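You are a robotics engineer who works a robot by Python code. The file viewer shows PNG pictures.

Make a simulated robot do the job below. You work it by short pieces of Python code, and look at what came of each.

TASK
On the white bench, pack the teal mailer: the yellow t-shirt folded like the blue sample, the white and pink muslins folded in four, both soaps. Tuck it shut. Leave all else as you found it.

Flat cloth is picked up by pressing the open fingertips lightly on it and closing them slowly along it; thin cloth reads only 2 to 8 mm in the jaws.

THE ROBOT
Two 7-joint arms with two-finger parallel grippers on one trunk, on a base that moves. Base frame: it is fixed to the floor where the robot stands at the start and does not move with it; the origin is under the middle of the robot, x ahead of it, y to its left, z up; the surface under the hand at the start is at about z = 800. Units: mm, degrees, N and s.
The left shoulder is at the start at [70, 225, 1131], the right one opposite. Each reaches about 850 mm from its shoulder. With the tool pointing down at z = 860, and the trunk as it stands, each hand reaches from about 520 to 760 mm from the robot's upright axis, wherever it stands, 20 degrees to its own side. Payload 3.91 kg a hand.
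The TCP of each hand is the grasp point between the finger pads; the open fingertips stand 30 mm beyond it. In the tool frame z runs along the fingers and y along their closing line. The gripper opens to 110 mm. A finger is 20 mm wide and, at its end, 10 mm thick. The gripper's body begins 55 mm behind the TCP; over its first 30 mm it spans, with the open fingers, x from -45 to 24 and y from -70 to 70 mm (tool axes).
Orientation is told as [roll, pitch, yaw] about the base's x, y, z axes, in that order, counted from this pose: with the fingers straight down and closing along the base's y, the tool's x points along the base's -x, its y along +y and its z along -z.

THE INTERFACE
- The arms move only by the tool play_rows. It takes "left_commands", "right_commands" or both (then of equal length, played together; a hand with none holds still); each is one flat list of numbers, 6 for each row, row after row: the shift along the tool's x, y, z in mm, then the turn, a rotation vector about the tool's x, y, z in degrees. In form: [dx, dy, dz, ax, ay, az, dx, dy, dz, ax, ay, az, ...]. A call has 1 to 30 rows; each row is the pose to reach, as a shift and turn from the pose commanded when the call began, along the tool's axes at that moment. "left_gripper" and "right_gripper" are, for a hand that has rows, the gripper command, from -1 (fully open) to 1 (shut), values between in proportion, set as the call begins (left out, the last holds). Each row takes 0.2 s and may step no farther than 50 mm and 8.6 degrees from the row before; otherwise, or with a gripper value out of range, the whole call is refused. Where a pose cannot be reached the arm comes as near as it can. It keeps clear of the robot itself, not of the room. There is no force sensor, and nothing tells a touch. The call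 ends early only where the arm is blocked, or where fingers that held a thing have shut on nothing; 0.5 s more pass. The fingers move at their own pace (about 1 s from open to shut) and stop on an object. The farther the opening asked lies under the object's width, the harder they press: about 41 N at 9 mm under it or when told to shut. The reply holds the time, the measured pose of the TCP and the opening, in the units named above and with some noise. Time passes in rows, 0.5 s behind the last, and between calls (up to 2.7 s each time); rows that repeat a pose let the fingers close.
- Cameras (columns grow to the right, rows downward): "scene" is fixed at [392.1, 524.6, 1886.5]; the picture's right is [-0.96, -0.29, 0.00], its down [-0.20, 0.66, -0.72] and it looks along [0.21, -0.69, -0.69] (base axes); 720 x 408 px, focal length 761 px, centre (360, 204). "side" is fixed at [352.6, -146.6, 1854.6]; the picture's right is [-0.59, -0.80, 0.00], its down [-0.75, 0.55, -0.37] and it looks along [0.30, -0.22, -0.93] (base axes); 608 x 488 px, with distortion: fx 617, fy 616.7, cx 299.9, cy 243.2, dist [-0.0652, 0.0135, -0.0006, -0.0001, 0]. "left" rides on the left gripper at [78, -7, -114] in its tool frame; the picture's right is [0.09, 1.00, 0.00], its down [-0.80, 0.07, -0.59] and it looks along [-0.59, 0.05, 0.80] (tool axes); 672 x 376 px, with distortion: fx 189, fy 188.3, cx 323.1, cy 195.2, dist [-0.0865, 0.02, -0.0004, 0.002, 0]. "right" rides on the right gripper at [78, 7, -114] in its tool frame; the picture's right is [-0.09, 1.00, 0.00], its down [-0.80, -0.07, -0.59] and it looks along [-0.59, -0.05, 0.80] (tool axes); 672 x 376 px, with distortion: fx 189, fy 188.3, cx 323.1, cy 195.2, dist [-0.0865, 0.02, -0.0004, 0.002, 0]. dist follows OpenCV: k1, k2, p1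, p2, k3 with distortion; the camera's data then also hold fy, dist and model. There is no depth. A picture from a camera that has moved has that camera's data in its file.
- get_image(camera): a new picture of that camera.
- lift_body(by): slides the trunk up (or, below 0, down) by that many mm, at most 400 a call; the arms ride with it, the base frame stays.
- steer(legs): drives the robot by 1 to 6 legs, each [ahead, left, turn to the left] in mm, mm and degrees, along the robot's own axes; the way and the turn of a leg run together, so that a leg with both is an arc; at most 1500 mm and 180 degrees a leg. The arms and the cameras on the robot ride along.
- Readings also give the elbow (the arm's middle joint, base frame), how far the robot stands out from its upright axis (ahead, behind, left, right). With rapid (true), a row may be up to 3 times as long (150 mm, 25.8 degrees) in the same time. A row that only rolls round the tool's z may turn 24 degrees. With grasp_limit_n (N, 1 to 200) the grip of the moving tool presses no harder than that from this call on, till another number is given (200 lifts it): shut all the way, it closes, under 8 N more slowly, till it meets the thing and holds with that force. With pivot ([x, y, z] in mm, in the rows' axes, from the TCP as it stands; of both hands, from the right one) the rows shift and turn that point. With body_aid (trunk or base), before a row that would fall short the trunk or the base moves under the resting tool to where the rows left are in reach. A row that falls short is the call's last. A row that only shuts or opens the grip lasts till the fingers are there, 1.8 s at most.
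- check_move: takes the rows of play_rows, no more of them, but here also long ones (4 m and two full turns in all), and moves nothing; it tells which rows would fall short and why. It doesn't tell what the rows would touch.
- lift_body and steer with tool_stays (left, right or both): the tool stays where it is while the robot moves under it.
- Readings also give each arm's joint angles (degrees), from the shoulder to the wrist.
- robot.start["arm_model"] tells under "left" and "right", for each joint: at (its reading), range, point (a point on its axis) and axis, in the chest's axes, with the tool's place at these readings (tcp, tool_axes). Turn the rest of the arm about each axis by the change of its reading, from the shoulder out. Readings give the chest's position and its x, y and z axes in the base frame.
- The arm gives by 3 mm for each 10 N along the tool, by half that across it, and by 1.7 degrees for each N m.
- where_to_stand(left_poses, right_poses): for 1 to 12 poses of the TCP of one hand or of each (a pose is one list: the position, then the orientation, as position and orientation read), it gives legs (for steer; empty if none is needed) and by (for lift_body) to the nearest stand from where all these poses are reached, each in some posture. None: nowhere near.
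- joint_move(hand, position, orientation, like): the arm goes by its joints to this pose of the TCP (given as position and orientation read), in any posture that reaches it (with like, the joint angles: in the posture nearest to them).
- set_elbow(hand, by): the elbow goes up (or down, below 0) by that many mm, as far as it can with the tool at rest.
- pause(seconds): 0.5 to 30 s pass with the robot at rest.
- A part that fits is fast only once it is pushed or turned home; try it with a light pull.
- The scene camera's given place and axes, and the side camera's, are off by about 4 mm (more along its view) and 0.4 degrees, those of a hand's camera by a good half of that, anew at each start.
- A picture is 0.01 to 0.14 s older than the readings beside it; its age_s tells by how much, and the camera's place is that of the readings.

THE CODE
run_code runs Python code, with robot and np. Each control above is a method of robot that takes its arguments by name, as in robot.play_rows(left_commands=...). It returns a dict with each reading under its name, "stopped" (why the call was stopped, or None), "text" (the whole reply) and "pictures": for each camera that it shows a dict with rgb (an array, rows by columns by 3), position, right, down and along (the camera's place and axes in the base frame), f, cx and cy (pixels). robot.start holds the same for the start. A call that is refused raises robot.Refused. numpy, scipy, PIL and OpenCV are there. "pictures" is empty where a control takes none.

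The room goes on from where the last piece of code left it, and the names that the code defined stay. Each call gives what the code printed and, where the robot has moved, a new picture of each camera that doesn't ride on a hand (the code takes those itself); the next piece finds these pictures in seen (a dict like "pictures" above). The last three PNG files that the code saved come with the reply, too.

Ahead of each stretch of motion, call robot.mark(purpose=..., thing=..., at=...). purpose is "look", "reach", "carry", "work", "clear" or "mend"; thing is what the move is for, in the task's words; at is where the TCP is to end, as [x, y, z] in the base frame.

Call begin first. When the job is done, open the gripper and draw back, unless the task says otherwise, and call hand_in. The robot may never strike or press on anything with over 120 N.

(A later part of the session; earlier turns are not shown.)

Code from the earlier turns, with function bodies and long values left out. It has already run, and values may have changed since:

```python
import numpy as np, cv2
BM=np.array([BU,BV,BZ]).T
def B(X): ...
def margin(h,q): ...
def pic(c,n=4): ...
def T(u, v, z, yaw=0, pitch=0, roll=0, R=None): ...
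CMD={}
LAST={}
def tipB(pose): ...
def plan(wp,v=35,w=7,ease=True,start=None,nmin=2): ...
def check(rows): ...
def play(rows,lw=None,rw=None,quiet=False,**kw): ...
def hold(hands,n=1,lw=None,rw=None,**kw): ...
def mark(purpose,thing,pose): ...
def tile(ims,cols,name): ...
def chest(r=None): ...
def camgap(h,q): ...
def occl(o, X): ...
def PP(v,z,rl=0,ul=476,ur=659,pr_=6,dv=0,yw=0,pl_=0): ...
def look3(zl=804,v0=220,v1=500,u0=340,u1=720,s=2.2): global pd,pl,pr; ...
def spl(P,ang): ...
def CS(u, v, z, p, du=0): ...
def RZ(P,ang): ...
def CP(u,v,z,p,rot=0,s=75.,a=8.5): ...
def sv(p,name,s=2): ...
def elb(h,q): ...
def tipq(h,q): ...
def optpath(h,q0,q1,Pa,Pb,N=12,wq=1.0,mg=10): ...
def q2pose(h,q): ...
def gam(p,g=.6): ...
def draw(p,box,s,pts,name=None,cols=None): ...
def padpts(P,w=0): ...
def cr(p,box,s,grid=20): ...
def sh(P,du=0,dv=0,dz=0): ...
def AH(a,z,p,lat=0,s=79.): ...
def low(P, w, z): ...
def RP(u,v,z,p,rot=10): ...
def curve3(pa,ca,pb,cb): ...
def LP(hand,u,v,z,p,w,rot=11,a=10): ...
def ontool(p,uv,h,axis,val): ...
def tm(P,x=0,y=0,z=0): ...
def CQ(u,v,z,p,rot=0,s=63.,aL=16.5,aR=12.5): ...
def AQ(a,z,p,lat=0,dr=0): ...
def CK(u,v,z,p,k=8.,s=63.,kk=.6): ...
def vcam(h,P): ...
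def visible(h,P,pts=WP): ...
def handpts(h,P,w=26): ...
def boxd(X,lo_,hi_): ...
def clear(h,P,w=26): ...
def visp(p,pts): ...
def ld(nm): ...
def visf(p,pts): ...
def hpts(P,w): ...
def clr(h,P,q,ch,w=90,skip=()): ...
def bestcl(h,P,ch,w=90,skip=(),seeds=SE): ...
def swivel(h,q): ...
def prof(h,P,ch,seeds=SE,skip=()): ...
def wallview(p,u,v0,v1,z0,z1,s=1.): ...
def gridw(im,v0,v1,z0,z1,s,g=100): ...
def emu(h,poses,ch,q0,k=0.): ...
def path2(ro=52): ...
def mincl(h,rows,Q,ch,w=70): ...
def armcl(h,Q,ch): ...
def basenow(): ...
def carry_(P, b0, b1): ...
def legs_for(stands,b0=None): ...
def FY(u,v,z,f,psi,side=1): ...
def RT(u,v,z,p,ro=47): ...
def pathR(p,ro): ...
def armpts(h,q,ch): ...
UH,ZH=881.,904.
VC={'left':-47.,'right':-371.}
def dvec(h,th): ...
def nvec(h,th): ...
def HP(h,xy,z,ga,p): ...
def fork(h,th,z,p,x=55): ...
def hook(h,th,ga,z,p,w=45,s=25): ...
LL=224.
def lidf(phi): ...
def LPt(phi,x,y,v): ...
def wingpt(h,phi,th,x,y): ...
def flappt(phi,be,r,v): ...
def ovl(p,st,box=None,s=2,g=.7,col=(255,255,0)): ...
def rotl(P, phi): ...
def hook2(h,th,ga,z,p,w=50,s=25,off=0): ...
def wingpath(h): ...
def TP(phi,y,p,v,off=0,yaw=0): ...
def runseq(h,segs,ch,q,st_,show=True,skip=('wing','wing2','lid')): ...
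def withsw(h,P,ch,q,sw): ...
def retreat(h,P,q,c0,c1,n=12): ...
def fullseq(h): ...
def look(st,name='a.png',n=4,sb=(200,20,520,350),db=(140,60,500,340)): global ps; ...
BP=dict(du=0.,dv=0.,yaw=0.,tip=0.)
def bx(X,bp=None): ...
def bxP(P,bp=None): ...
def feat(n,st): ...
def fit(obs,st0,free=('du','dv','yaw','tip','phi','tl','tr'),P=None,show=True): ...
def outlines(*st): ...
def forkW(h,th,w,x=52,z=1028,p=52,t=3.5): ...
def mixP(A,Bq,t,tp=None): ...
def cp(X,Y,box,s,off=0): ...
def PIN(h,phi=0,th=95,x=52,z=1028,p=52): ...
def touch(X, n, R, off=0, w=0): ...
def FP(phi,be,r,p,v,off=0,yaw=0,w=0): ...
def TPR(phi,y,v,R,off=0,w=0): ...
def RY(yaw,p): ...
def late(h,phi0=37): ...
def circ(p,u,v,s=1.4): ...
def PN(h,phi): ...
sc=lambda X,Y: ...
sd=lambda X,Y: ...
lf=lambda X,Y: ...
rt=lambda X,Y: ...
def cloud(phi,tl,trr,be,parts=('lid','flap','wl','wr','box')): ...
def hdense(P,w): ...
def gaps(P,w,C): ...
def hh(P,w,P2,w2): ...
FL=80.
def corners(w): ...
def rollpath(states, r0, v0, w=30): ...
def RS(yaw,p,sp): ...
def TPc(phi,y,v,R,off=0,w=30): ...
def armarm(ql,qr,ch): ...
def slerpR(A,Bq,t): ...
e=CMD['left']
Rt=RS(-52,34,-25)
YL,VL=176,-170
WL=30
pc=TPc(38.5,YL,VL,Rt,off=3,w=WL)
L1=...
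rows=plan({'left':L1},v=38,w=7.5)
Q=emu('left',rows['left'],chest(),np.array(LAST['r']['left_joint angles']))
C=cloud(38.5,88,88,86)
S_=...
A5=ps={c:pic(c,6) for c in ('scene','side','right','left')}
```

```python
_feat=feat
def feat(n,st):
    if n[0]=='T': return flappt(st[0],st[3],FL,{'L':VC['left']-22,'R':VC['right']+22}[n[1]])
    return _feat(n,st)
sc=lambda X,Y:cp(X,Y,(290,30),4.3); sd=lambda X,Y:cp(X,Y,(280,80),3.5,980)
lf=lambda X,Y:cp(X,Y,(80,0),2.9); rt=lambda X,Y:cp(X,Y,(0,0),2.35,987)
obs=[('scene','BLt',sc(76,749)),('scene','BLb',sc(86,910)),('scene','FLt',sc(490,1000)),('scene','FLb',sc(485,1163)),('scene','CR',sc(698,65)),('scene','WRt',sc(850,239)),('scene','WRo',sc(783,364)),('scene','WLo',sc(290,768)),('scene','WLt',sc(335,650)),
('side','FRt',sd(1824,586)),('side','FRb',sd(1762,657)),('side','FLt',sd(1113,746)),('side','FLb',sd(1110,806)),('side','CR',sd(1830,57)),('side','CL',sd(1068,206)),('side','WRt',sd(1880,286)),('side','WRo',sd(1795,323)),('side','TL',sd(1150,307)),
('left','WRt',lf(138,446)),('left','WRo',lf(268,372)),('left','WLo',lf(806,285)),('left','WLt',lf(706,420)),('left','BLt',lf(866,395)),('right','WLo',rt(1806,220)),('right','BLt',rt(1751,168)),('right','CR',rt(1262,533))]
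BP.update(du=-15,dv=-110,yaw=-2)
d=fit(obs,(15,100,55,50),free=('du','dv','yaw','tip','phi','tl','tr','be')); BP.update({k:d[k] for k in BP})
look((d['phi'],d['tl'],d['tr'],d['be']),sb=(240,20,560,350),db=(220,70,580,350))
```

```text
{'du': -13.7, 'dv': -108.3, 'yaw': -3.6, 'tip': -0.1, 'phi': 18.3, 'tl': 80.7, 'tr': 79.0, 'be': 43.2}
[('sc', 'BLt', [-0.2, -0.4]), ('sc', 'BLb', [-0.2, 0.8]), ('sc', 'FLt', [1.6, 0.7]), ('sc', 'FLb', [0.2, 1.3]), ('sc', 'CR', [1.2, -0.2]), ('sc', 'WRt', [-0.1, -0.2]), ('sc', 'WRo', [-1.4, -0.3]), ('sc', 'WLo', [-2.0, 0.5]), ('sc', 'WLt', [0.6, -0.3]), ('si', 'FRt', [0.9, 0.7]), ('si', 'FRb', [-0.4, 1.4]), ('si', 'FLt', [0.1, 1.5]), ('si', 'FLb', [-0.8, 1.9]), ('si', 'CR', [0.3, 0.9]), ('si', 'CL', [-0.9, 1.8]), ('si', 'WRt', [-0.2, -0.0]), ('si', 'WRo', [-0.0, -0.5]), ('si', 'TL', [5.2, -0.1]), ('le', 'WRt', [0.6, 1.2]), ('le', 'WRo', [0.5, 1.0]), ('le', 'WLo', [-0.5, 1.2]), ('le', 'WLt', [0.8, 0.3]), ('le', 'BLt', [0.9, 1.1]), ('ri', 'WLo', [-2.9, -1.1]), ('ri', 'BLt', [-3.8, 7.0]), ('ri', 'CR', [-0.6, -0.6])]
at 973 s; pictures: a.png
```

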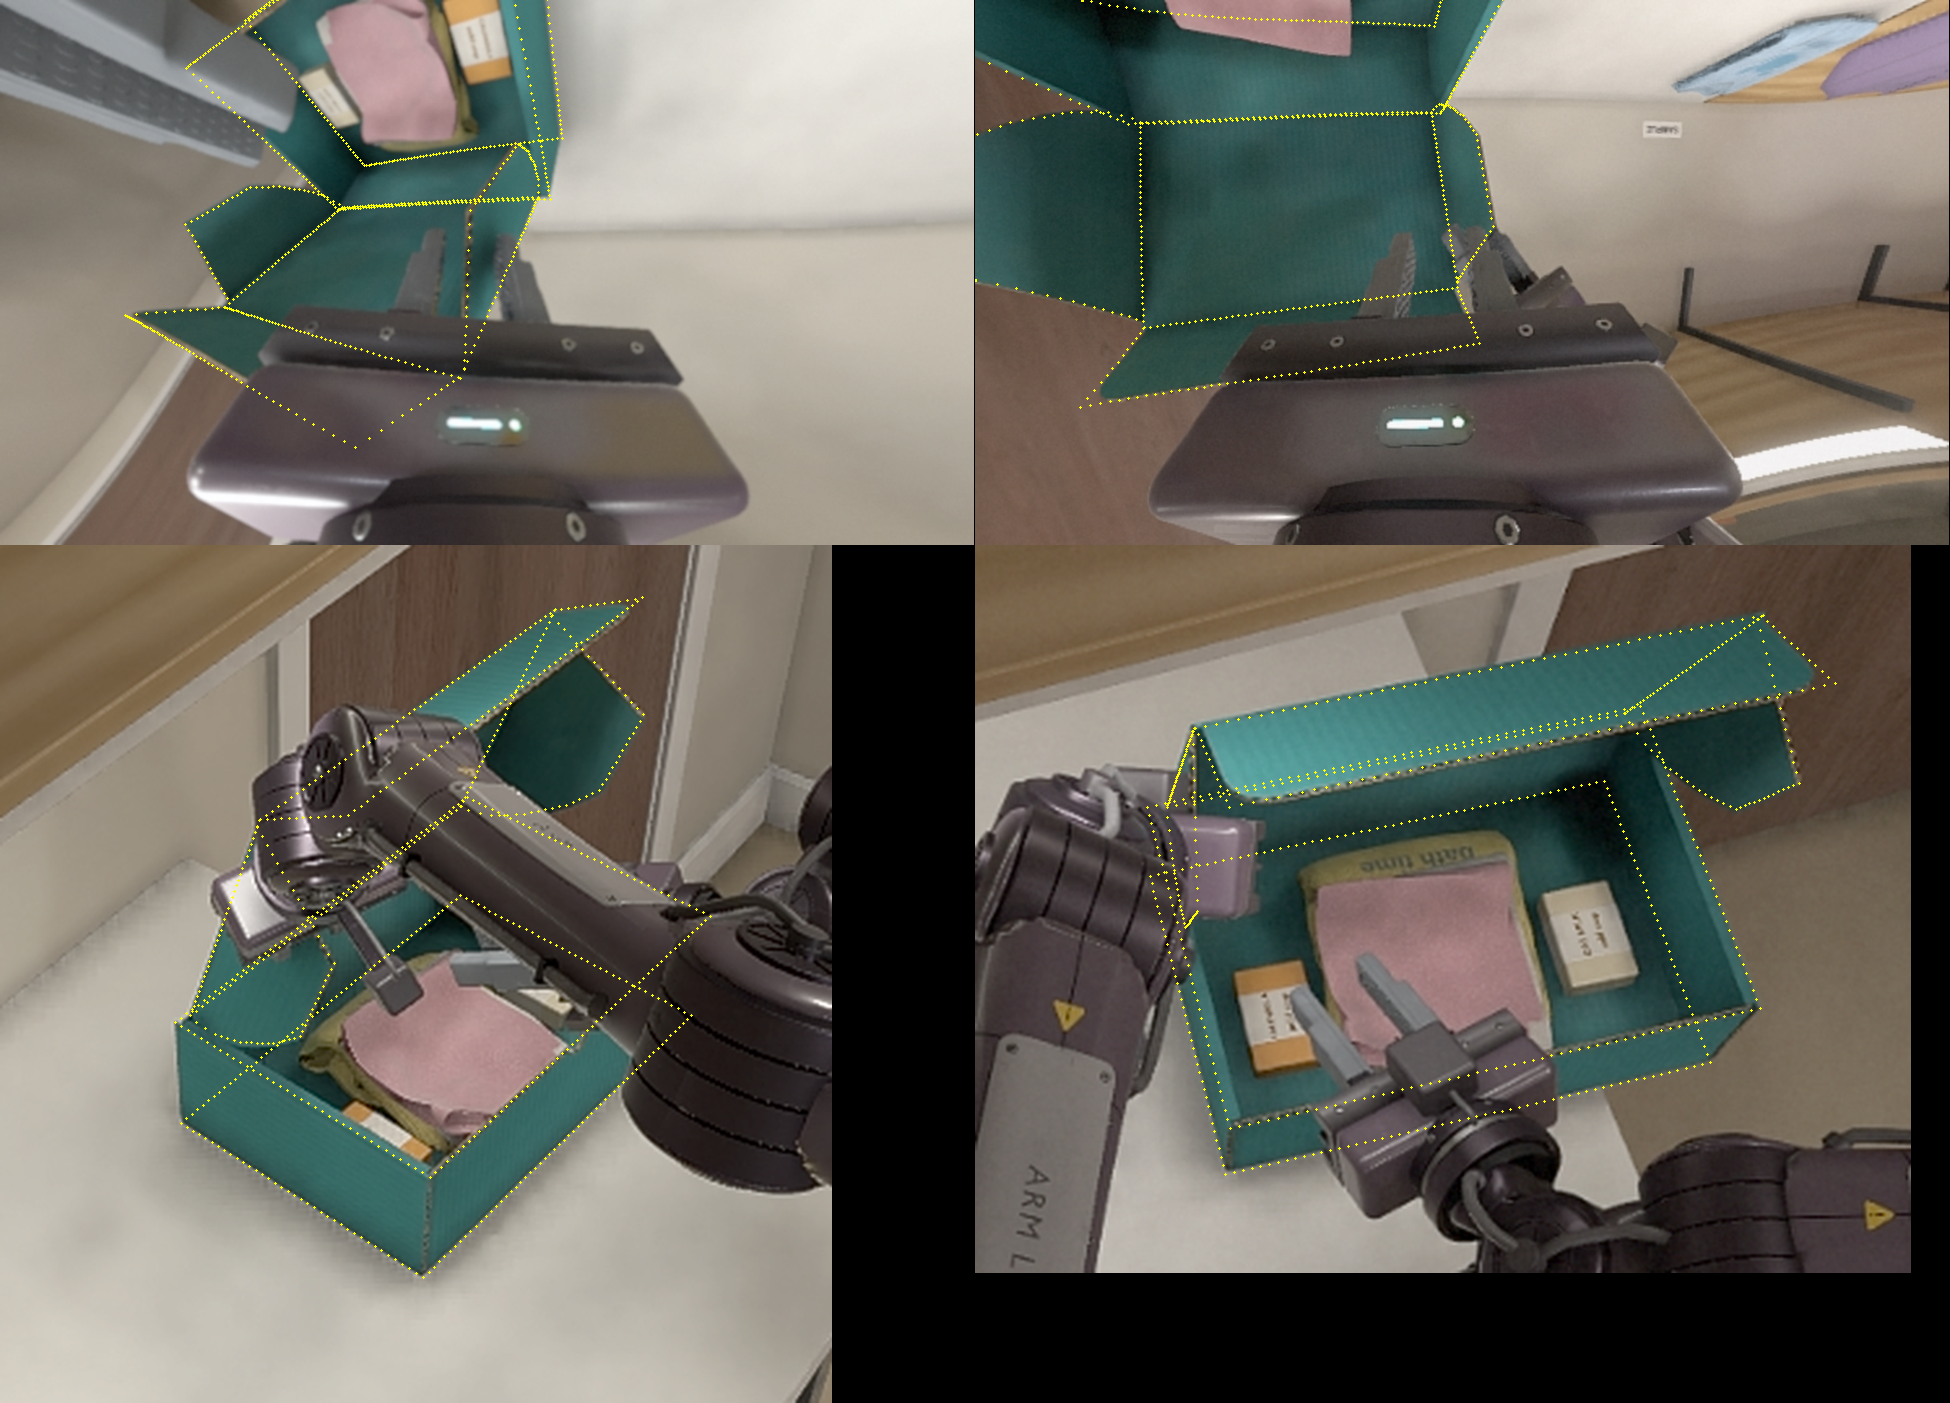

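```python
BP.update(tip=0.); ST=(d['phi'],d['tl'],d['tr'],d['be']); C=cloud(*ST)
def dense(P0,rows,n=6):
    out=[]
    for a,b in zip([P0]+rows[:-1],rows):
        for t in np.linspace(0,1,n+1)[1:]: out.append((a[0]*(1-t)+b[0]*t,slerpR(a[1],b[1],t)))
    return out
def mingaps(P0,rows,w,C,n=6):
    D=dense(P0,rows,n); G=[gaps(P,w,C) for P in D]
    return [tuple(min(g[k] for g in G[i*n:(i+1)*n]) for k in ('fing','body','cam')) for i in range(len(rows))]
P=CMD['left']; Rb=BM.T@P[1]; print('closing line',Rb[:,1].round(2),'fingers',Rb[:,2].round(2))
wp_=[bx(wingpt('left',ST[0],ST[1],x,y)) for x,y in ((93,183),(60,195),(30,206),(0,217),(92,96))]
print('wing in tool frame from tips',[(Rb.T@(x-tipB(P))).round().tolist() for x in wp_])
print(gaps(P,30,C))
def PW(h,phi,th,x=52,y=132,a=50,bp=None): return bxP(rotl(fork(h,th,ZH+y,90-a,x),phi),bp)
TH={'left':ST[1],'right':ST[2]}
F0={h:PW(h,ST[0],TH[h]) for h in VC}
for h in VC: print(h,tipB(F0[h]).round(),tipB(tm(F0[h],0,0,-85)).round(),gaps(F0[h],34,C))
```

```text
closing line [ 0.48  0.85 -0.24] fingers [ 0.35 -0.43 -0.83]
wing in tool frame from tips [[33.0, -2.0, -25.0], [-2.0, -0.0, -30.0], [-33.0, 1.0, -35.0], [-65.0, 3.0, -40.0], [51.0, 29.0, 55.0]]
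{'fing': (1.7, 'wl'), 'body': (1.3, 'flap'), 'cam': (94.1, 'flap')}
left [ 788. -147. 1013.] [ 717. -134. 1058.] {'fing': (17.0, 'wl'), 'body': (20.0, 'wl'), 'cam': (89.1, 'wl')}
right [ 767. -489. 1013.] [ 695. -495. 1058.] {'fing': (17.0, 'wr'), 'body': (20.0, 'wr'), 'cam': (89.1, 'wr')}
at 973 s; pictures: none, as the robot has not moved
```

```python
res=[]
for w_ in (30,44):
  for az in (0,15,30,45,60):
    for el in (0,15,30,45,60):
        dv_=np.array([-np.cos(np.radians(az))*np.cos(np.radians(el)),np.sin(np.radians(az))*np.cos(np.radians(el)),np.sin(np.radians(el))])
        G=[gaps(sh(P,*(dv_*s)),w_,C) for s in (8,16,24,32,40,50,60,75)]
        res.append((min(min(g['fing'][0],g['body'][0]) for g in G),w_,az,el,[(g['fing'][0],g['body'][0]) for g in G]))
for r_ in sorted(res,key=lambda x:-x[0])[:8]: print(r_)
```

```text
(2.3, 30, 45, 30, [(5.5, 2.7), (9.4, 2.3), (11.1, 4.9), (10.5, 10.1), (12.4, 16.4), (19.1, 25.6), (27.3, 35.2), (41.0, 50.0)])
(2.3, 44, 45, 30, [(12.3, 2.7), (16.2, 2.3), (18.1, 4.9), (17.3, 10.1), (18.5, 16.4), (23.2, 25.6), (30.1, 35.2), (42.5, 50.0)])
(2.2, 30, 30, 30, [(3.9, 2.2), (6.2, 2.6), (8.6, 3.6), (10.9, 8.5), (13.1, 15.5), (18.9, 25.1), (26.9, 34.7), (40.0, 49.4)])
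(2.2, 44, 30, 30, [(10.6, 2.2), (12.7, 2.6), (14.8, 3.6), (17.1, 8.5), (19.5, 15.5), (23.5, 25.1), (30.1, 34.7), (41.9, 49.4)])
(1.8, 30, 15, 30, [(2.2, 1.8), (2.9, 3.6), (4.1, 3.9), (4.2, 6.4), (5.2, 13.3), (12.8, 22.1), (21.9, 31.4), (34.7, 45.4)])
(1.8, 44, 15, 30, [(8.8, 1.8), (9.1, 3.6), (9.5, 3.9), (10.2, 6.4), (10.6, 13.3), (14.4, 22.1), (21.9, 31.4), (34.7, 45.4)])
(1.6, 30, 30, 45, [(3.9, 1.6), (6.3, 1.8), (7.6, 4.7), (9.7, 11.5), (12.3, 18.9), (19.8, 28.5), (28.7, 37.8), (35.5, 52.1)])
(1.6, 30, 45, 15, [(6.3, 1.6), (10.4, 2.3), (9.3, 2.3), (7.4, 5.5), (7.2, 13.3), (12.2, 23.3), (19.8, 33.1), (32.2, 47.7)])
at 973 s; pictures: none, as the robot has not moved
```

```python
dv_=np.array([-.56,.66,.5]); WO_=36
pre={h:tm(F0[h],0,0,-88) for h in VC}
PL=[sh(P,*(dv_*30)),(sh(P,*(dv_*62+np.array([-8,0,-3])))[0],slerpR(P[1],pre['left'][1],.12)),T(705,-118,1070,R=slerpR(P[1],pre['left'][1],.62)),pre['left']]
Pr_=CMD['right']
PR=[T(660,-280,1060,R=slerpR(Pr_[1],pre['right'][1],.3)),T(655,-440,1066,R=slerpR(Pr_[1],pre['right'][1],.8)),pre['right']]
rl=plan({'left':PL},v=22,w=6.5)['left']; rr=plan({'right':PR},v=34,w=6)['right']; print(len(rl),len(rr))
n=max(len(rl),len(rr))
rl=plan({'left':PL},v=22,w=6.5,nmin=n)['left']; rr=plan({'right':PR},v=34,w=6,nmin=n)['right']; print(len(rl),len(rr))
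rows={'left':rl,'right':rr}; print(check(rows))
for h in VC:
    Q=emu(h,rows[h],chest(),np.array(LAST['r'][h+'_joint angles'])); G=mingaps(CMD[h],rows[h],WO_,C)
    for Pq,(q,er),g in zip(rows[h],Q,G): print(h[0],tipB(Pq).round().astype(int),q.round().astype(int),round(er,1),g,clr(h,Pq,q,chest(),30,skip=('wing','wing2','lid','box'))[0])
print([hh(a,36,b,36) for a,b in zip(rl,rr)])
```

```text
10 11
11 11
every row is in reach
l [ 767 -152 1048] [  97   11 -115   42  -42   28  112] 0.0 ((5.0, 'wl'), (1.9, 'flap'), (94.8, 'flap')) 31
l [ 757 -141 1057] [  98   15 -113   48  -43   26  112] 0.0 ((9.5, 'wl'), (1.4, 'flap'), (99.9, 'flap')) 28
l [ 745 -128 1065] [ 100   20 -112   56  -43   23  113] 0.0 ((11.2, 'wl'), (5.2, 'flap'), (112.8, 'flap')) 31
l [ 733 -116 1073] [ 101   26 -111   65  -43   17  114] 0.0 ((15.6, 'wl'), (21.6, 'flap'), (130.0, 'flap')) 45
l [ 723 -115 1073] [ 102   30 -110   73  -41    9  116] 0.0 ((28.6, 'wl'), (39.2, 'flap'), (147.4, 'flap')) 64
l [ 713 -116 1072] [ 102   34 -110   82  -39    0  119] 0.0 ((34.3, 'wl'), (49.5, 'flap'), (158.4, 'flap')) 90
l [ 707 -117 1071] [ 101   36 -111   88  -36  -11  121] 0.0 ((38.4, 'wl'), (60.6, 'flap'), (169.8, 'flap')) 115
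l [ 705 -119 1069] [ 101   36 -111   92  -33  -19  122] 0.0 ((40.1, 'wl'), (68.5, 'flap'), (179.4, 'flap')) 134
l [ 707 -124 1066] [  99   35 -113   94  -31  -28  123] 0.0 ((36.0, 'wl'), (72.9, 'flap'), (174.7, 'wl')) 149
l [ 712 -131 1061] [  98   33 -114   94  -27  -35  123] 0.0 ((30.8, 'wl'), (72.7, 'flap'), (166.9, 'wl')) 163
l [ 714 -133 1060] [  97   32 -114   93  -26  -37  123] 0.2 ((28.9, 'wl'), (71.7, 'flap'), (163.4, 'wl')) 167
r [ 669 -203 1056] [  90   27 -111   99  -19  -56  122] 0.2 ((73.3, 'wl'), (106.5, 'flap'), (166.6, 'box')) 225
r [ 664 -234 1058] [  91   32 -112  103  -19  -55  122] 0.0 ((81.8, 'wl'), (107.2, 'flap'), (169.1, 'box')) 225
r [ 661 -267 1059] [  93   37 -114  106  -18  -53  121] 0.0 ((103.7, 'flap'), (108.4, 'flap'), (174.3, 'box')) 227
r [ 659 -300 1061] [  95   42 -116  109  -17  -50  119] 0.0 ((102.3, 'flap'), (107.8, 'flap'), (178.7, 'box')) 227
r [ 657 -334 1063] [  97   48 -118  111  -16  -47  117] 0.0 ((100.6, 'flap'), (106.4, 'flap'), (182.0, 'box')) 224
r [ 656 -368 1064] [  99   53 -119  112  -15  -44  114] 0.0 ((98.7, 'flap'), (104.9, 'flap'), (185.1, 'box')) 222
r [ 655 -402 1065] [ 101   58 -121  113  -15  -41  111] 0.0 ((85.7, 'wr'), (103.1, 'flap'), (187.8, 'box')) 219
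r [ 655 -433 1066] [ 102   62 -122  112  -15  -37  109] 0.0 ((65.3, 'wr'), (103.2, 'flap'), (189.9, 'box')) 217
r [ 663 -462 1065] [ 103   65 -123  110  -15  -33  107] 0.0 ((48.5, 'wr'), (99.2, 'flap'), (188.3, 'box')) 213
r [ 684 -487 1061] [ 103   64 -123  104  -15  -28  106] 0.0 ((31.0, 'wr'), (79.7, 'flap'), (170.7, 'wr')) 207
r [ 692 -495 1060] [ 103   64 -123  102  -15  -27  106] 0.2 ((28.9, 'wr'), (71.9, 'flap'), (163.4, 'wr')) 201
[60, 78, 93, 118, 141, 162, 183, 204, 219, 229, 232]
at 973 s; pictures: scene, side
```

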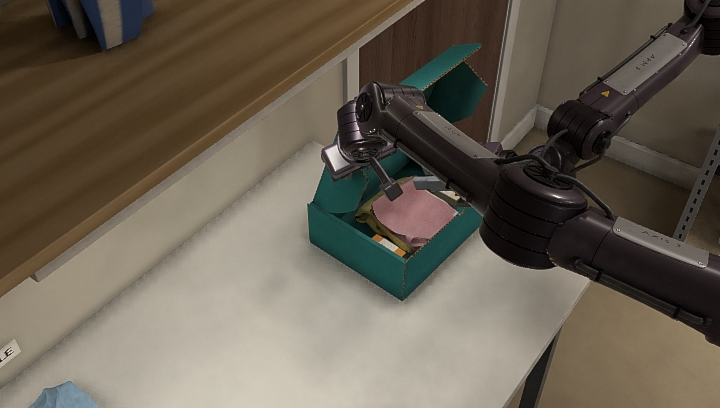

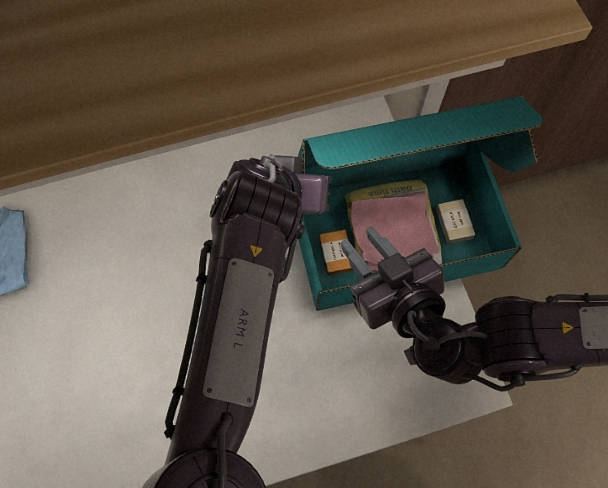

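```python
PL[0]=sh(P,-13,23,13)
rl=plan({'left':PL},v=22,w=6.5,nmin=n)['left']; print(len(rl),len(rr),mingaps(CMD['left'],rl[:4],WO_,C))
rows={'left':rl,'right':rr}
if len(rl)==len(rr):
    mark('mend','teal mailer side flaps',pre['right'])
    play(rows,lw=WO_,rw=WO_)
    look(ST,sb=(240,20,560,350),db=(220,70,580,350))
```

```text
11 11 [((5.3, 'wl'), (1.8, 'flap'), (94.8, 'flap')), ((8.1, 'wl'), (1.0, 'flap'), (100.0, 'flap')), ((6.8, 'wl'), (4.6, 'flap'), (112.9, 'flap')), ((12.9, 'wl'), (20.8, 'flap'), (129.4, 'flap'))]
t 975.9 base [-59.9, -202.0, -19.2] chest z 1306.6
  left tip [ 714.1 -133.3 1059.6] err [-0.2 -0.   0.1] ang 0.1 w 35.5 q [96, 33, -113, 94, -26, -38, 122] el [ 341.  165. 1327.]
  right tip [ 691.5 -495.4 1059.5] err [-0.5 -0.  -0.2] ang 0.2 w 35.5 q [102, 64, -121, 103, -15, -28, 105] el [ 230. -694. 1326.]
at 976 s; pictures: scene, side, a.png
```

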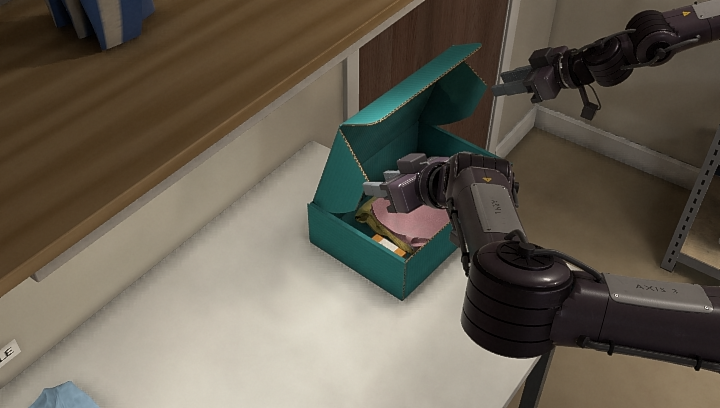

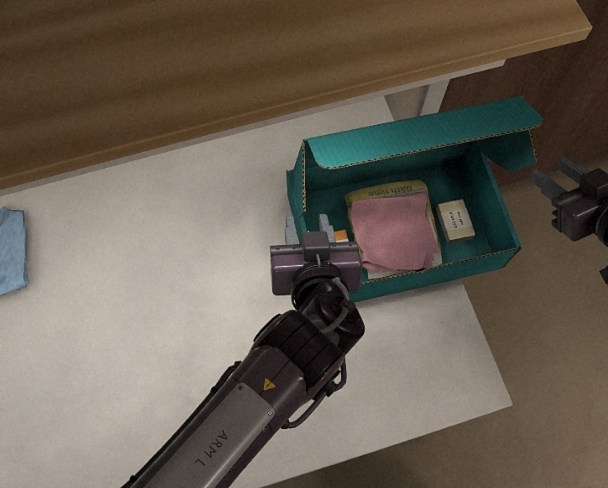

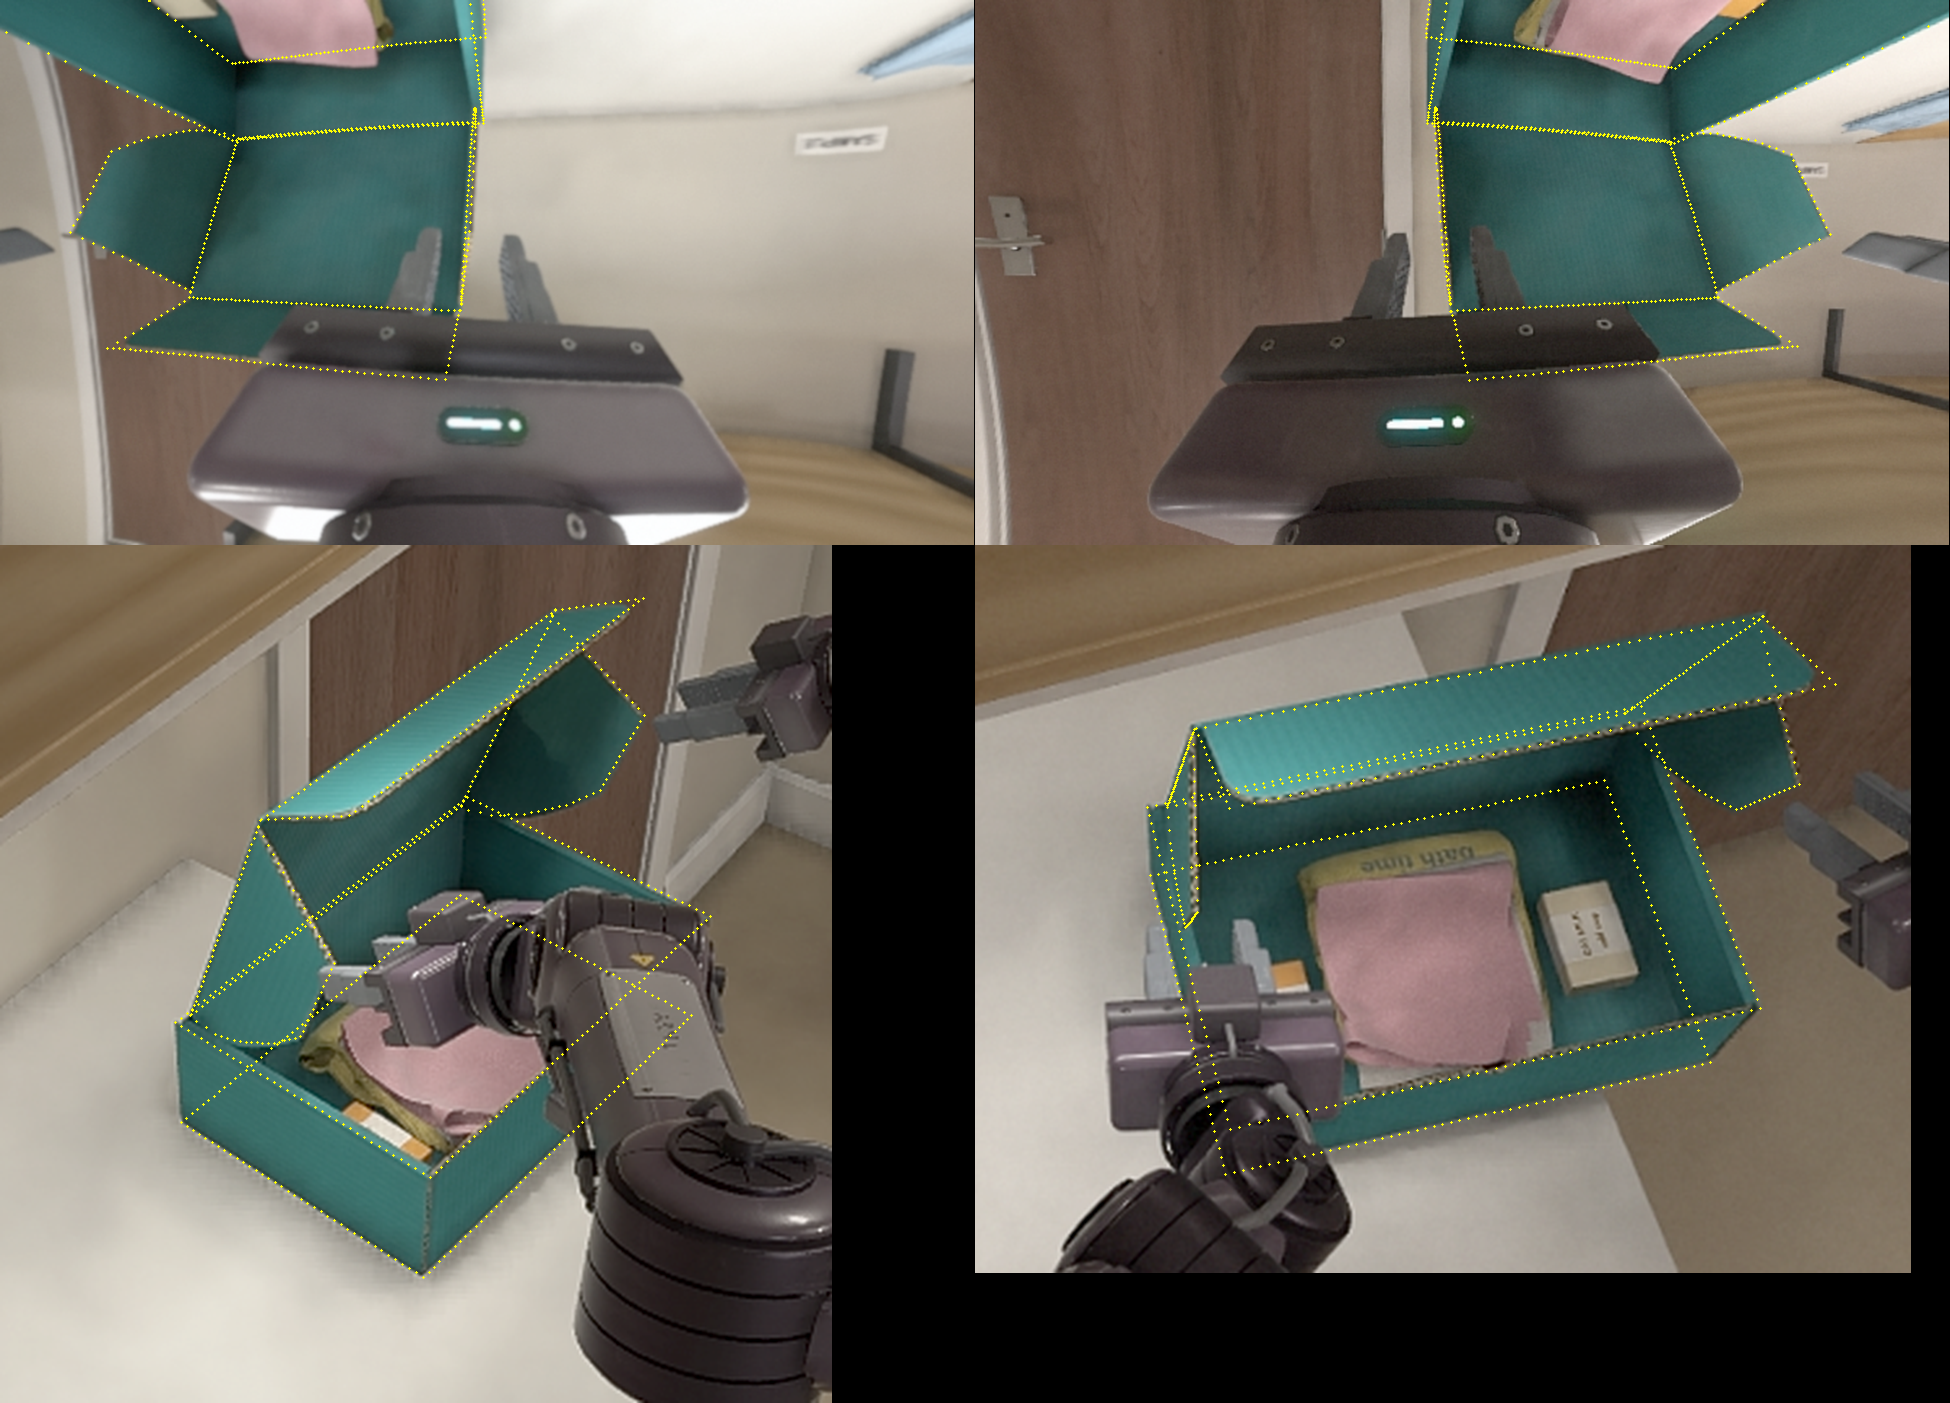

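```python
BP0=dict(BP); BP1=dict(du=-26.,dv=12.,yaw=0.,tip=0.)
def bpm(t): return {k:BP0[k]*(1-t)+BP1[k]*t for k in BP0}
SCH=[(.05,0,.45),(.22,0,1),(.5,.08,1),(.78,.3,1),(.96,.6,1),(1,1,1)]
def slide(h): return [PW(h,ST[0]+(50-ST[0])*f,TH[h]+(95-TH[h])*a,bp=bpm(t)) for t,f,a in SCH]
rows=plan({h:slide(h) for h in VC},v=17,w=4.5,start=F0); print(len(rows['left']))
QE={}
for h in VC:
    q=runseq(h,[[F0[h]]],chest(),np.array(LAST['r'][h+'_joint angles']),CMD[h],skip=('wing','wing2','lid','box'))
    Q=emu(h,rows[h],chest(),q); QE[h]=Q[-1][0]
    for Pq,(q,er) in list(zip(rows[h],Q))[::2]+[(rows[h][-1],Q[-1])]: print(h[0],tipB(Pq).round().astype(int),q.round().astype(int),round(er,1))
BP.update(BP1); C1=cloud(50,95,95,43)
for h in VC: print(gaps(rows[h][-1],3,{k:C1[k] for k in ('box','flap','lid')}),hdense(rows[h][-1],3)['cam'][:,2].min())
# top pose candidates
res=[]; ch=chest(); C2=cloud(66,88,88,110)
for yaw in (-40,-55,-70):
  for p in (30,38,46):
    for sp in (-45,-25,-5):
      R=RS(yaw,p,sp); cl=[]; mg=[]; q=np.array([100,20,-115,60,-20,25,100.])
      for f,Cq in ((50,C1),(66,C2)):
        Pq=TPc(f,112,-185,R); q,er=emu('left',[Pq],ch,q)[0]
        g=gaps(Pq,30,{k:Cq[k] for k in ('lid','flap')}); cl.append((g['body'][0],g['cam'][0],clr('left',Pq,q,ch,30,skip=('wing','wing2','lid','box'))[0]))
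        mg.append(round(margin('left',q).min()) if er<1 else -99)
      res.append((min(min(c) for c in cl),min(mg),yaw,p,sp,cl,mg))
for r_ in sorted([x for x in res if x[1]>12],key=lambda x:-x[0])[:8]: print(r_)
BP.update(BP0)
```

```text
15
  left 0 5 [ 788. -147. 1013.] [89, 20, -115, 69, -18, -28, 117] err 0.2 marg 32 cam 174 sw 111 (161, 'shelf-arm')
l [ 787 -147 1013] [  89   19 -114   69  -19  -29  118] 0.1
l [ 785 -145 1013] [  87   18 -110   68  -24  -36  125] 0.0
l [ 779 -124 1012] [  86   20 -109   70  -27  -41  129] 0.2
l [ 768  -92 1007] [  87   25 -113   77  -20  -44  128] 0.0
l [753 -65 997] [  87   29 -122   82   -6  -49  125] 0.0
l [737 -44 981] [  88   27 -136   82   15  -56  122] 0.0
l [726 -39 962] [  82   22 -145   75   37  -62  115] 0.0
l [721 -38 949] [  74   19 -145   66   51  -61  105] 0.1
l [721 -38 949] [  74   19 -145   66   51  -61  105] 0.1
  right 0 5 [ 767. -489. 1013.] [93, 48, -121, 80, -9, -20, 108] err 0.3 marg 26 cam 171 sw 114 (188, 'shelf-arm')
r [ 766 -487 1013] [  92   48 -120   81  -10  -22  109] 0.1
r [ 766 -469 1013] [  91   44 -117   81  -16  -31  118] 0.0
r [ 765 -437 1012] [  89   40 -113   81  -20  -38  125] 0.3
r [ 759 -407 1007] [  88   37 -115   83  -15  -43  124] 0.0
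r [ 748 -381  997] [  87   34 -121   84   -3  -49  122] 0.0
r [ 736 -360  981] [  85   28 -132   82   16  -57  118] 0.0
r [ 726 -354  962] [  82   19 -145   75   34  -64  117] 0.0
r [ 721 -353  949] [  74   17 -145   66   50  -64  106] 0.1
r [ 721 -353  949] [  74   17 -145   66   50  -64  106] 0.1
{'fing': (32.5, 'box'), 'body': (19.5, 'box'), 'cam': (32.7, 'box')} 848.0260145733331
{'fing': (32.5, 'box'), 'body': (19.5, 'box'), 'cam': (32.7, 'box')} 848.0260145733332
(9.8, 13, -40, 30, -45, [(11.3, 9.8, 76), (29.7, 42.2, 98)], [13, 22])
(1.4, 27, -55, 38, -45, [(12.7, 1.4, 93), (25.5, 24.7, 120)], [27, 31])
(1.3, 31, -40, 38, -45, [(1.9, 1.3, 95), (16.9, 30.9, 124)], [31, 34])
(1.2, 16, -40, 30, -5, [(8.6, 1.2, 88), (35.4, 21.1, 109)], [16, 24])
(1.2, 36, -55, 46, -45, [(1.3, 1.2, 119), (13.0, 12.2, 147)], [36, 39])
(1.1, 26, -40, 38, -5, [(1.2, 1.1, 106), (25.5, 1.2, 133)], [26, 26])
(0.9, 36, -40, 46, -25, [(1.5, 0.9, 131), (17.4, 11.5, 161)], [37, 36])
(0.9, 16, -55, 38, -25, [(13.2, 0.9, 111), (38.4, 10.5, 124)], [16, 33])
at 976 s; pictures: none, as the robot has not moved
```

```python
from scipy.optimize import linprog
def need(phi,be,y,r=62,mub=.25,Wt=5.,k=.0167,fw=.2):
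    f,p=np.radians(phi),np.radians(phi+be)
    tf=k*(be-43) if be<86 else k*be/2; N=tf/(r/1000); tl=k*phi/2-.08+fw
    n1=np.array([-np.cos(p),-np.sin(p)]); t1=np.array([np.sin(p),-np.cos(p)]); n2=np.array([-np.cos(f),-np.sin(f)]); t2=np.array([-np.sin(f),np.cos(f)])
    x1=(LL*t2-r*t1)/1000; x2=y*t2/1000; cz=lambda x,F: x[0]*F[1]-x[1]*F[0]
    for mu in np.arange(0,1.5,.02):
        # vars T1,N2,T2
        Aeq=[[cz(x1,t1),cz(x2,n2),0]]; beq=[tl-N*cz(x1,n1)]
        H=np.array([t1[0],n2[0],t2[0]]); V=-np.array([t1[1],n2[1],t2[1]]); H0=N*n1[0]; V0=Wt-N*n1[1]
        s=linprog([0,1,0],A_ub=[H-mub*V,-H-mub*V,[0,-mu,1],[0,-mu,-1]],b_ub=[mub*V0-H0,mub*V0+H0,0,0],A_eq=Aeq,b_eq=beq,bounds=[(-mu*N,mu*N),(0,None),(None,None)])
        if s.status==0: return '%.2f/%d'%(mu,s.x[1])
    return '--'
for mub in (.25,.4):
  for y in (90,130,170):
    print('mub',mub,'y',y)
    for phi in (50,56,62,68): print('   ',phi,[need(phi,be,y,mub=mub) for be in (55,65,75,86,98,110)])
```

```text
mub 0.25 y 90
    50 ['0.14/0', '0.54/2', '0.54/5', '0.46/8', '0.30/10', '0.16/13']
    56 ['0.06/0', '0.54/3', '0.54/6', '0.46/9', '0.32/12', '0.20/14']
    62 ['0.00/0', '0.54/3', '0.56/6', '0.48/10', '0.34/13', '0.22/16']
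    68 ['0.00/0', '0.54/4', '0.56/7', '0.50/11', '0.36/14', '0.24/17']
mub 0.25 y 130
    50 ['0.14/0', '0.68/3', '0.70/6', '0.62/9', '0.48/11', '0.34/13']
    56 ['0.06/0', '0.68/3', '0.72/6', '0.64/9', '0.48/12', '0.36/14']
    62 ['0.00/0', '0.70/4', '0.72/7', '0.64/10', '0.50/12', '0.38/15']
    68 ['0.00/0', '0.70/4', '0.74/7', '0.66/11', '0.52/13', '0.40/15']
mub 0.25 y 170
    50 ['0.14/0', '0.86/3', '0.90/6', '0.80/9', '0.66/11', '0.52/13']
    56 ['0.06/0', '0.88/3', '0.90/7', '0.80/10', '0.66/12', '0.52/14']
    62 ['0.00/0', '0.88/4', '0.90/7', '0.82/10', '0.66/12', '0.54/14']
    68 ['0.00/0', '0.88/4', '0.90/7', '0.82/10', '0.66/12', '0.54/14']
mub 0.4 y 90
    50 ['0.14/0', '0.38/0', '0.44/3', '0.38/6', '0.22/8', '0.08/10']
    56 ['0.06/0', '0.38/1', '0.46/4', '0.40/7', '0.24/9', '0.12/12']
    62 ['0.00/0', '0.40/1', '0.46/5', '0.40/8', '0.28/10', '0.14/13']
    68 ['0.00/0', '0.40/2', '0.48/5', '0.42/9', '0.30/12', '0.18/15']
mub 0.4 y 130
    50 ['0.14/0', '0.44/0', '0.56/4', '0.52/7', '0.38/9', '0.26/11']
    56 ['0.06/0', '0.48/1', '0.60/4', '0.54/8', '0.40/10', '0.28/12']
    62 ['0.00/0', '0.50/2', '0.62/5', '0.56/9', '0.44/11', '0.32/13']
    68 ['0.00/0', '0.52/2', '0.64/6', '0.58/9', '0.46/11', '0.34/14']
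mub 0.4 y 170
    50 ['0.14/0', '0.52/1', '0.74/5', '0.70/8', '0.56/10', '0.44/12']
    56 ['0.06/0', '0.60/2', '0.78/5', '0.72/9', '0.58/10', '0.46/12']
    62 ['0.00/0', '0.66/2', '0.80/6', '0.74/9', '0.60/11', '0.48/13']
    68 ['0.00/0', '0.70/3', '0.80/6', '0.74/9', '0.60/11', '0.48/13']
at 976 s; pictures: none, as the robot has not moved
```

```python
def need(phi,be,y,r=62,mub=.25,Wt=5.,k=.014,fw=.35,mx=86):
    f,p=np.radians(phi),np.radians(phi+be)
    tf=k*(be-mx/2) if be<mx else k*be/2; N=max(tf,1e-3)/(r/1000); tl=k*phi/2-.08+fw
    n1=np.array([-np.cos(p),-np.sin(p)]); t1=np.array([np.sin(p),-np.cos(p)]); n2=np.array([-np.cos(f),-np.sin(f)]); t2=np.array([-np.sin(f),np.cos(f)])
    x1=(LL*t2-r*t1)/1000; x2=max(y,1)*t2/1000; cz=lambda x,F: x[0]*F[1]-x[1]*F[0]
    for mu in np.arange(0,1.5,.02):
        Aeq=[[cz(x1,t1),cz(x2,n2),0]]; beq=[tl-N*cz(x1,n1)]
        H=np.array([t1[0],n2[0],t2[0]]); V=-np.array([t1[1],n2[1],t2[1]]); H0=N*n1[0]; V0=Wt-N*n1[1]
        s=linprog([0,1,0],A_ub=[H-mub*V,-H-mub*V,[0,-mu,1],[0,-mu,-1]],b_ub=[mub*V0-H0,mub*V0+H0,0,0],A_eq=Aeq,b_eq=beq,bounds=[(-mu*N,mu*N),(0,None if y else 0),(None,None)])
        if s.status==0: return '%.2f/%d'%(mu,s.x[1])
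    return '--'
for mx in (86,112):
  for mub in (.25,.4):
    for r_ in (62,72):
      print('max',mx,'mub',mub,'r',r_)
      for y in (100,130,160): print('   y',y,[need(62,be,y,r=r_,mub=mub,mx=mx) for be in (65,75,86,98,110)])
```

```text
max 86 mub 0.25 r 62
   y 100 ['0.32/2', '0.46/5', '0.44/8', '0.32/10', '0.20/13']
   y 130 ['0.44/2', '0.58/5', '0.56/8', '0.44/10', '0.32/12']
   y 160 ['0.56/2', '0.72/5', '0.68/8', '0.56/10', '0.44/12']
max 86 mub 0.25 r 72
   y 100 ['0.18/1', '0.42/4', '0.42/7', '0.30/9', '0.20/11']
   y 130 ['0.28/1', '0.54/4', '0.54/7', '0.42/9', '0.32/10']
   y 160 ['0.40/2', '0.66/4', '0.66/7', '0.54/8', '0.42/10']
max 86 mub 0.4 r 62
   y 100 ['0.08/0', '0.34/3', '0.34/6', '0.22/8', '0.12/11']
   y 130 ['0.08/0', '0.44/3', '0.46/6', '0.34/8', '0.24/11']
   y 160 ['0.08/0', '0.56/4', '0.58/7', '0.46/9', '0.36/11']
max 86 mub 0.4 r 72
   y 100 ['0.02/0', '0.26/2', '0.32/5', '0.20/7', '0.10/9']
   y 130 ['0.02/0', '0.36/2', '0.42/5', '0.32/7', '0.22/9']
   y 160 ['0.02/0', '0.46/3', '0.54/5', '0.44/7', '0.34/9']
max 112 mub 0.25 r 62
   y 100 ['0.00/3', '0.00/1', '0.26/5', '0.26/9', '0.20/13']
   y 130 ['0.00/2', '0.06/1', '0.38/5', '0.38/8', '0.32/12']
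   y 160 ['0.00/2', '0.18/2', '0.50/5', '0.50/8', '0.42/12']
max 112 mub 0.25 r 72
   y 100 ['0.00/4', '0.00/2', '0.20/4', '0.24/7', '0.18/11']
   y 130 ['0.00/3', '0.00/1', '0.32/4', '0.36/7', '0.30/10']
   y 160 ['0.00/2', '0.00/1', '0.44/4', '0.48/7', '0.42/10']
max 112 mub 0.4 r 62
   y 100 ['0.00/3', '0.00/1', '0.10/3', '0.16/7', '0.10/11']
   y 130 ['0.00/2', '0.00/1', '0.20/3', '0.26/7', '0.22/11']
   y 160 ['0.00/2', '0.00/1', '0.32/3', '0.38/7', '0.36/10']
max 112 mub 0.4 r 72
   y 100 ['0.00/4', '0.00/2', '0.02/2', '0.12/5', '0.10/9']
   y 130 ['0.00/3', '0.00/1', '0.10/2', '0.24/5', '0.22/9']
   y 160 ['0.00/2', '0.00/1', '0.20/2', '0.36/6', '0.34/9']
at 976 s; pictures: none, as the robot has not moved
```

```python
def hdense(P,w):
    def boxp(x0,x1,y0,y1,z0,z1,s=8):
        return np.array(np.meshgrid(*[np.linspace(a,b,max(2,int((b-a)/s)+1)) for a,b in ((x0,x1),(y0,y1),(z0,z1))])).reshape(3,-1).T
    D={'fing':np.r_[boxp(-10,10,w/2,w/2+9,5,30,5),boxp(-10,10,-w/2-9,-w/2,5,30,5),boxp(-11,11,w/2,w/2+17,-55,5,6),boxp(-11,11,-w/2-17,-w/2,-55,5,6)],
       'body':np.r_[boxp(-30,24,-70,70,-103,-55),boxp(-42,42,-42,42,-150,-103,12),boxp(-52,-30,-22,22,-105,-58)],'cam':boxp(62,100,-24,24,-138,-98)}
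    return {k:B(P[0]+x@P[1].T) for k,x in D.items()}
BP1=dict(du=-36.,dv=8.,yaw=0.,tip=0.)
BP.update(BP1); C1=cloud(50,95,95,43); C2=cloud(62,88,88,75); ch=chest()
res=[]
for yaw in (-20,-35,-50,-65):
  for p in (26,32,38,44):
    for sp in (-110,-85,-60,-35,-10):
      R=RS(yaw,p,sp); cl=[]; mg=[]; q=np.array([100,20,-115,60,-20,25,110.+sp])
      for f,y,Cq in ((50,150,C1),(62,105,C2)):
        Pq=TPc(f,y,-190,R,w=14); q,er=emu('left',[Pq],ch,q)[0]
        g=gaps(Pq,14,{k:Cq[k] for k in ('lid','flap')}); cl.append((g['body'][0],g['cam'][0],clr('left',Pq,q,ch,14,skip=('wing','wing2','lid','box'))[0]))
        mg.append(round(margin('left',q).min()) if er<1 else -99)
      res.append((min(min(c) for c in cl),min(mg),yaw,p,sp,cl,mg,q.round().astype(int).tolist()))
for r_ in sorted([x for x in res if x[1]>15],key=lambda x:-x[0])[:12]: print(r_)
BP.update(BP0)
rows=plan({h:slide(h) for h in VC},v=17,w=4.5,start=F0)
for h in VC:
    q=runseq(h,[[F0[h]]],chest(),np.array(LAST['r'][h+'_joint angles']),CMD[h],show=False)
    Q=emu(h,rows[h],chest(),q); print(h,max(e for _,e in Q),Q[-1][0].round(),min(camgap(h,x) for x,_ in Q))
```

```text
(25.8, 18, -20, 26, -10, [(26.0, 30.5, 62), (40.1, 25.8, 98)], [27, 18], [88, -5, -121, 28, -46, 16, 127])
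(19.0, 18, -35, 26, -10, [(26.3, 29.5, 60), (36.0, 19.0, 100)], [26, 18], [88, -5, -127, 24, -40, 28, 116])
(16.7, 24, -50, 32, -35, [(23.8, 23.0, 65), (33.5, 16.7, 103)], [34, 24], [85, 1, -111, 29, -42, 24, 117])
(15.7, 27, -20, 32, -10, [(18.2, 15.7, 81), (32.7, 17.3, 113)], [33, 27], [89, 4, -117, 44, -41, 4, 128])
(9.8, 27, -35, 32, -35, [(9.8, 23.9, 71), (23.2, 23.6, 105)], [34, 27], [85, 4, -104, 37, -45, 7, 129])
(7.7, 20, -50, 32, -10, [(20.9, 13.3, 73), (27.7, 7.7, 113)], [24, 20], [87, 1, -127, 29, -30, 33, 105])
(6.9, 32, -50, 38, -35, [(15.2, 8.8, 86), (24.4, 6.9, 121)], [40, 32], [84, 9, -106, 41, -36, 17, 117])
(5.8, 26, -35, 32, -10, [(20.1, 14.7, 78), (29.0, 5.8, 113)], [29, 26], [89, 4, -121, 40, -35, 16, 116])
(3.2, 26, -20, 32, -35, [(3.2, 24.4, 73), (14.3, 26.9, 107)], [26, 26], [83, 3, -99, 38, -48, -6, 140])
(2.2, 35, -35, 38, -35, [(2.2, 10.0, 94), (13.9, 15.5, 126)], [39, 35], [83, 12, -101, 48, -38, 1, 129])
(2.0, 30, -50, 38, -60, [(2.0, 24.9, 80), (6.7, 21.5, 117)], [35, 30], [80, 7, -91, 33, -45, 12, 128])
(2.0, 22, -65, 38, -35, [(24.7, 2.0, 80), (35.8, 2.6, 117)], [33, 22], [84, 1, -115, 24, -35, 39, 106])
left 0.2771562587940726 [  73.   19. -145.   68.   55.  -62.  102.] 153.95793058145938
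right 0.257570929842761 [  73.   18. -145.   68.   54.  -64.  102.] 153.11327965286947
at 976 s; pictures: none, as the robot has not moved
```

```python
rows=plan({h:[F0[h]] for h in VC},v=28,w=5); print(check(rows))
mark('mend','teal mailer side flaps',F0['right'])
play(rows)
hold(['left','right'],1,lw=0,rw=0,grasp_limit_n=30)
look(ST,sb=(240,20,560,350),db=(220,70,580,350))
```

```text
every row is in reach
t 977.3 base [-59.8, -202.0, -19.2] chest z 1306.3
  left tip [ 787.  -147.3 1013.1] err [-0.7 -0.2 -0. ] ang 0.1 w 35.5 q [90, 20, -115, 70, -18, -28, 118] el [ 367.  107. 1296.]
  right tip [ 765.9 -489.5 1013.3] err [-0.6 -0.2  0.1] ang 0.3 w 35.5 q [94, 49, -122, 82, -9, -21, 108] el [ 294. -646. 1310.]
t 978.9 base [-59.8, -202.0, -19.2] chest z 1306.3
  left tip [ 787.5 -148.2 1013.2] err [-0.3 -1.1  0.1] ang 0.4 w 2.6 q [90, 21, -115, 70, -18, -28, 118] el [ 367.  108. 1296.]
  right tip [ 766.7 -488.5 1013.1] err [ 0.2  0.8 -0.1] ang 0.1 w 2.4 q [94, 49, -121, 82, -9, -21, 108] el [ 295. -645. 1309.]
at 979 s; pictures: scene, side, a.png
```

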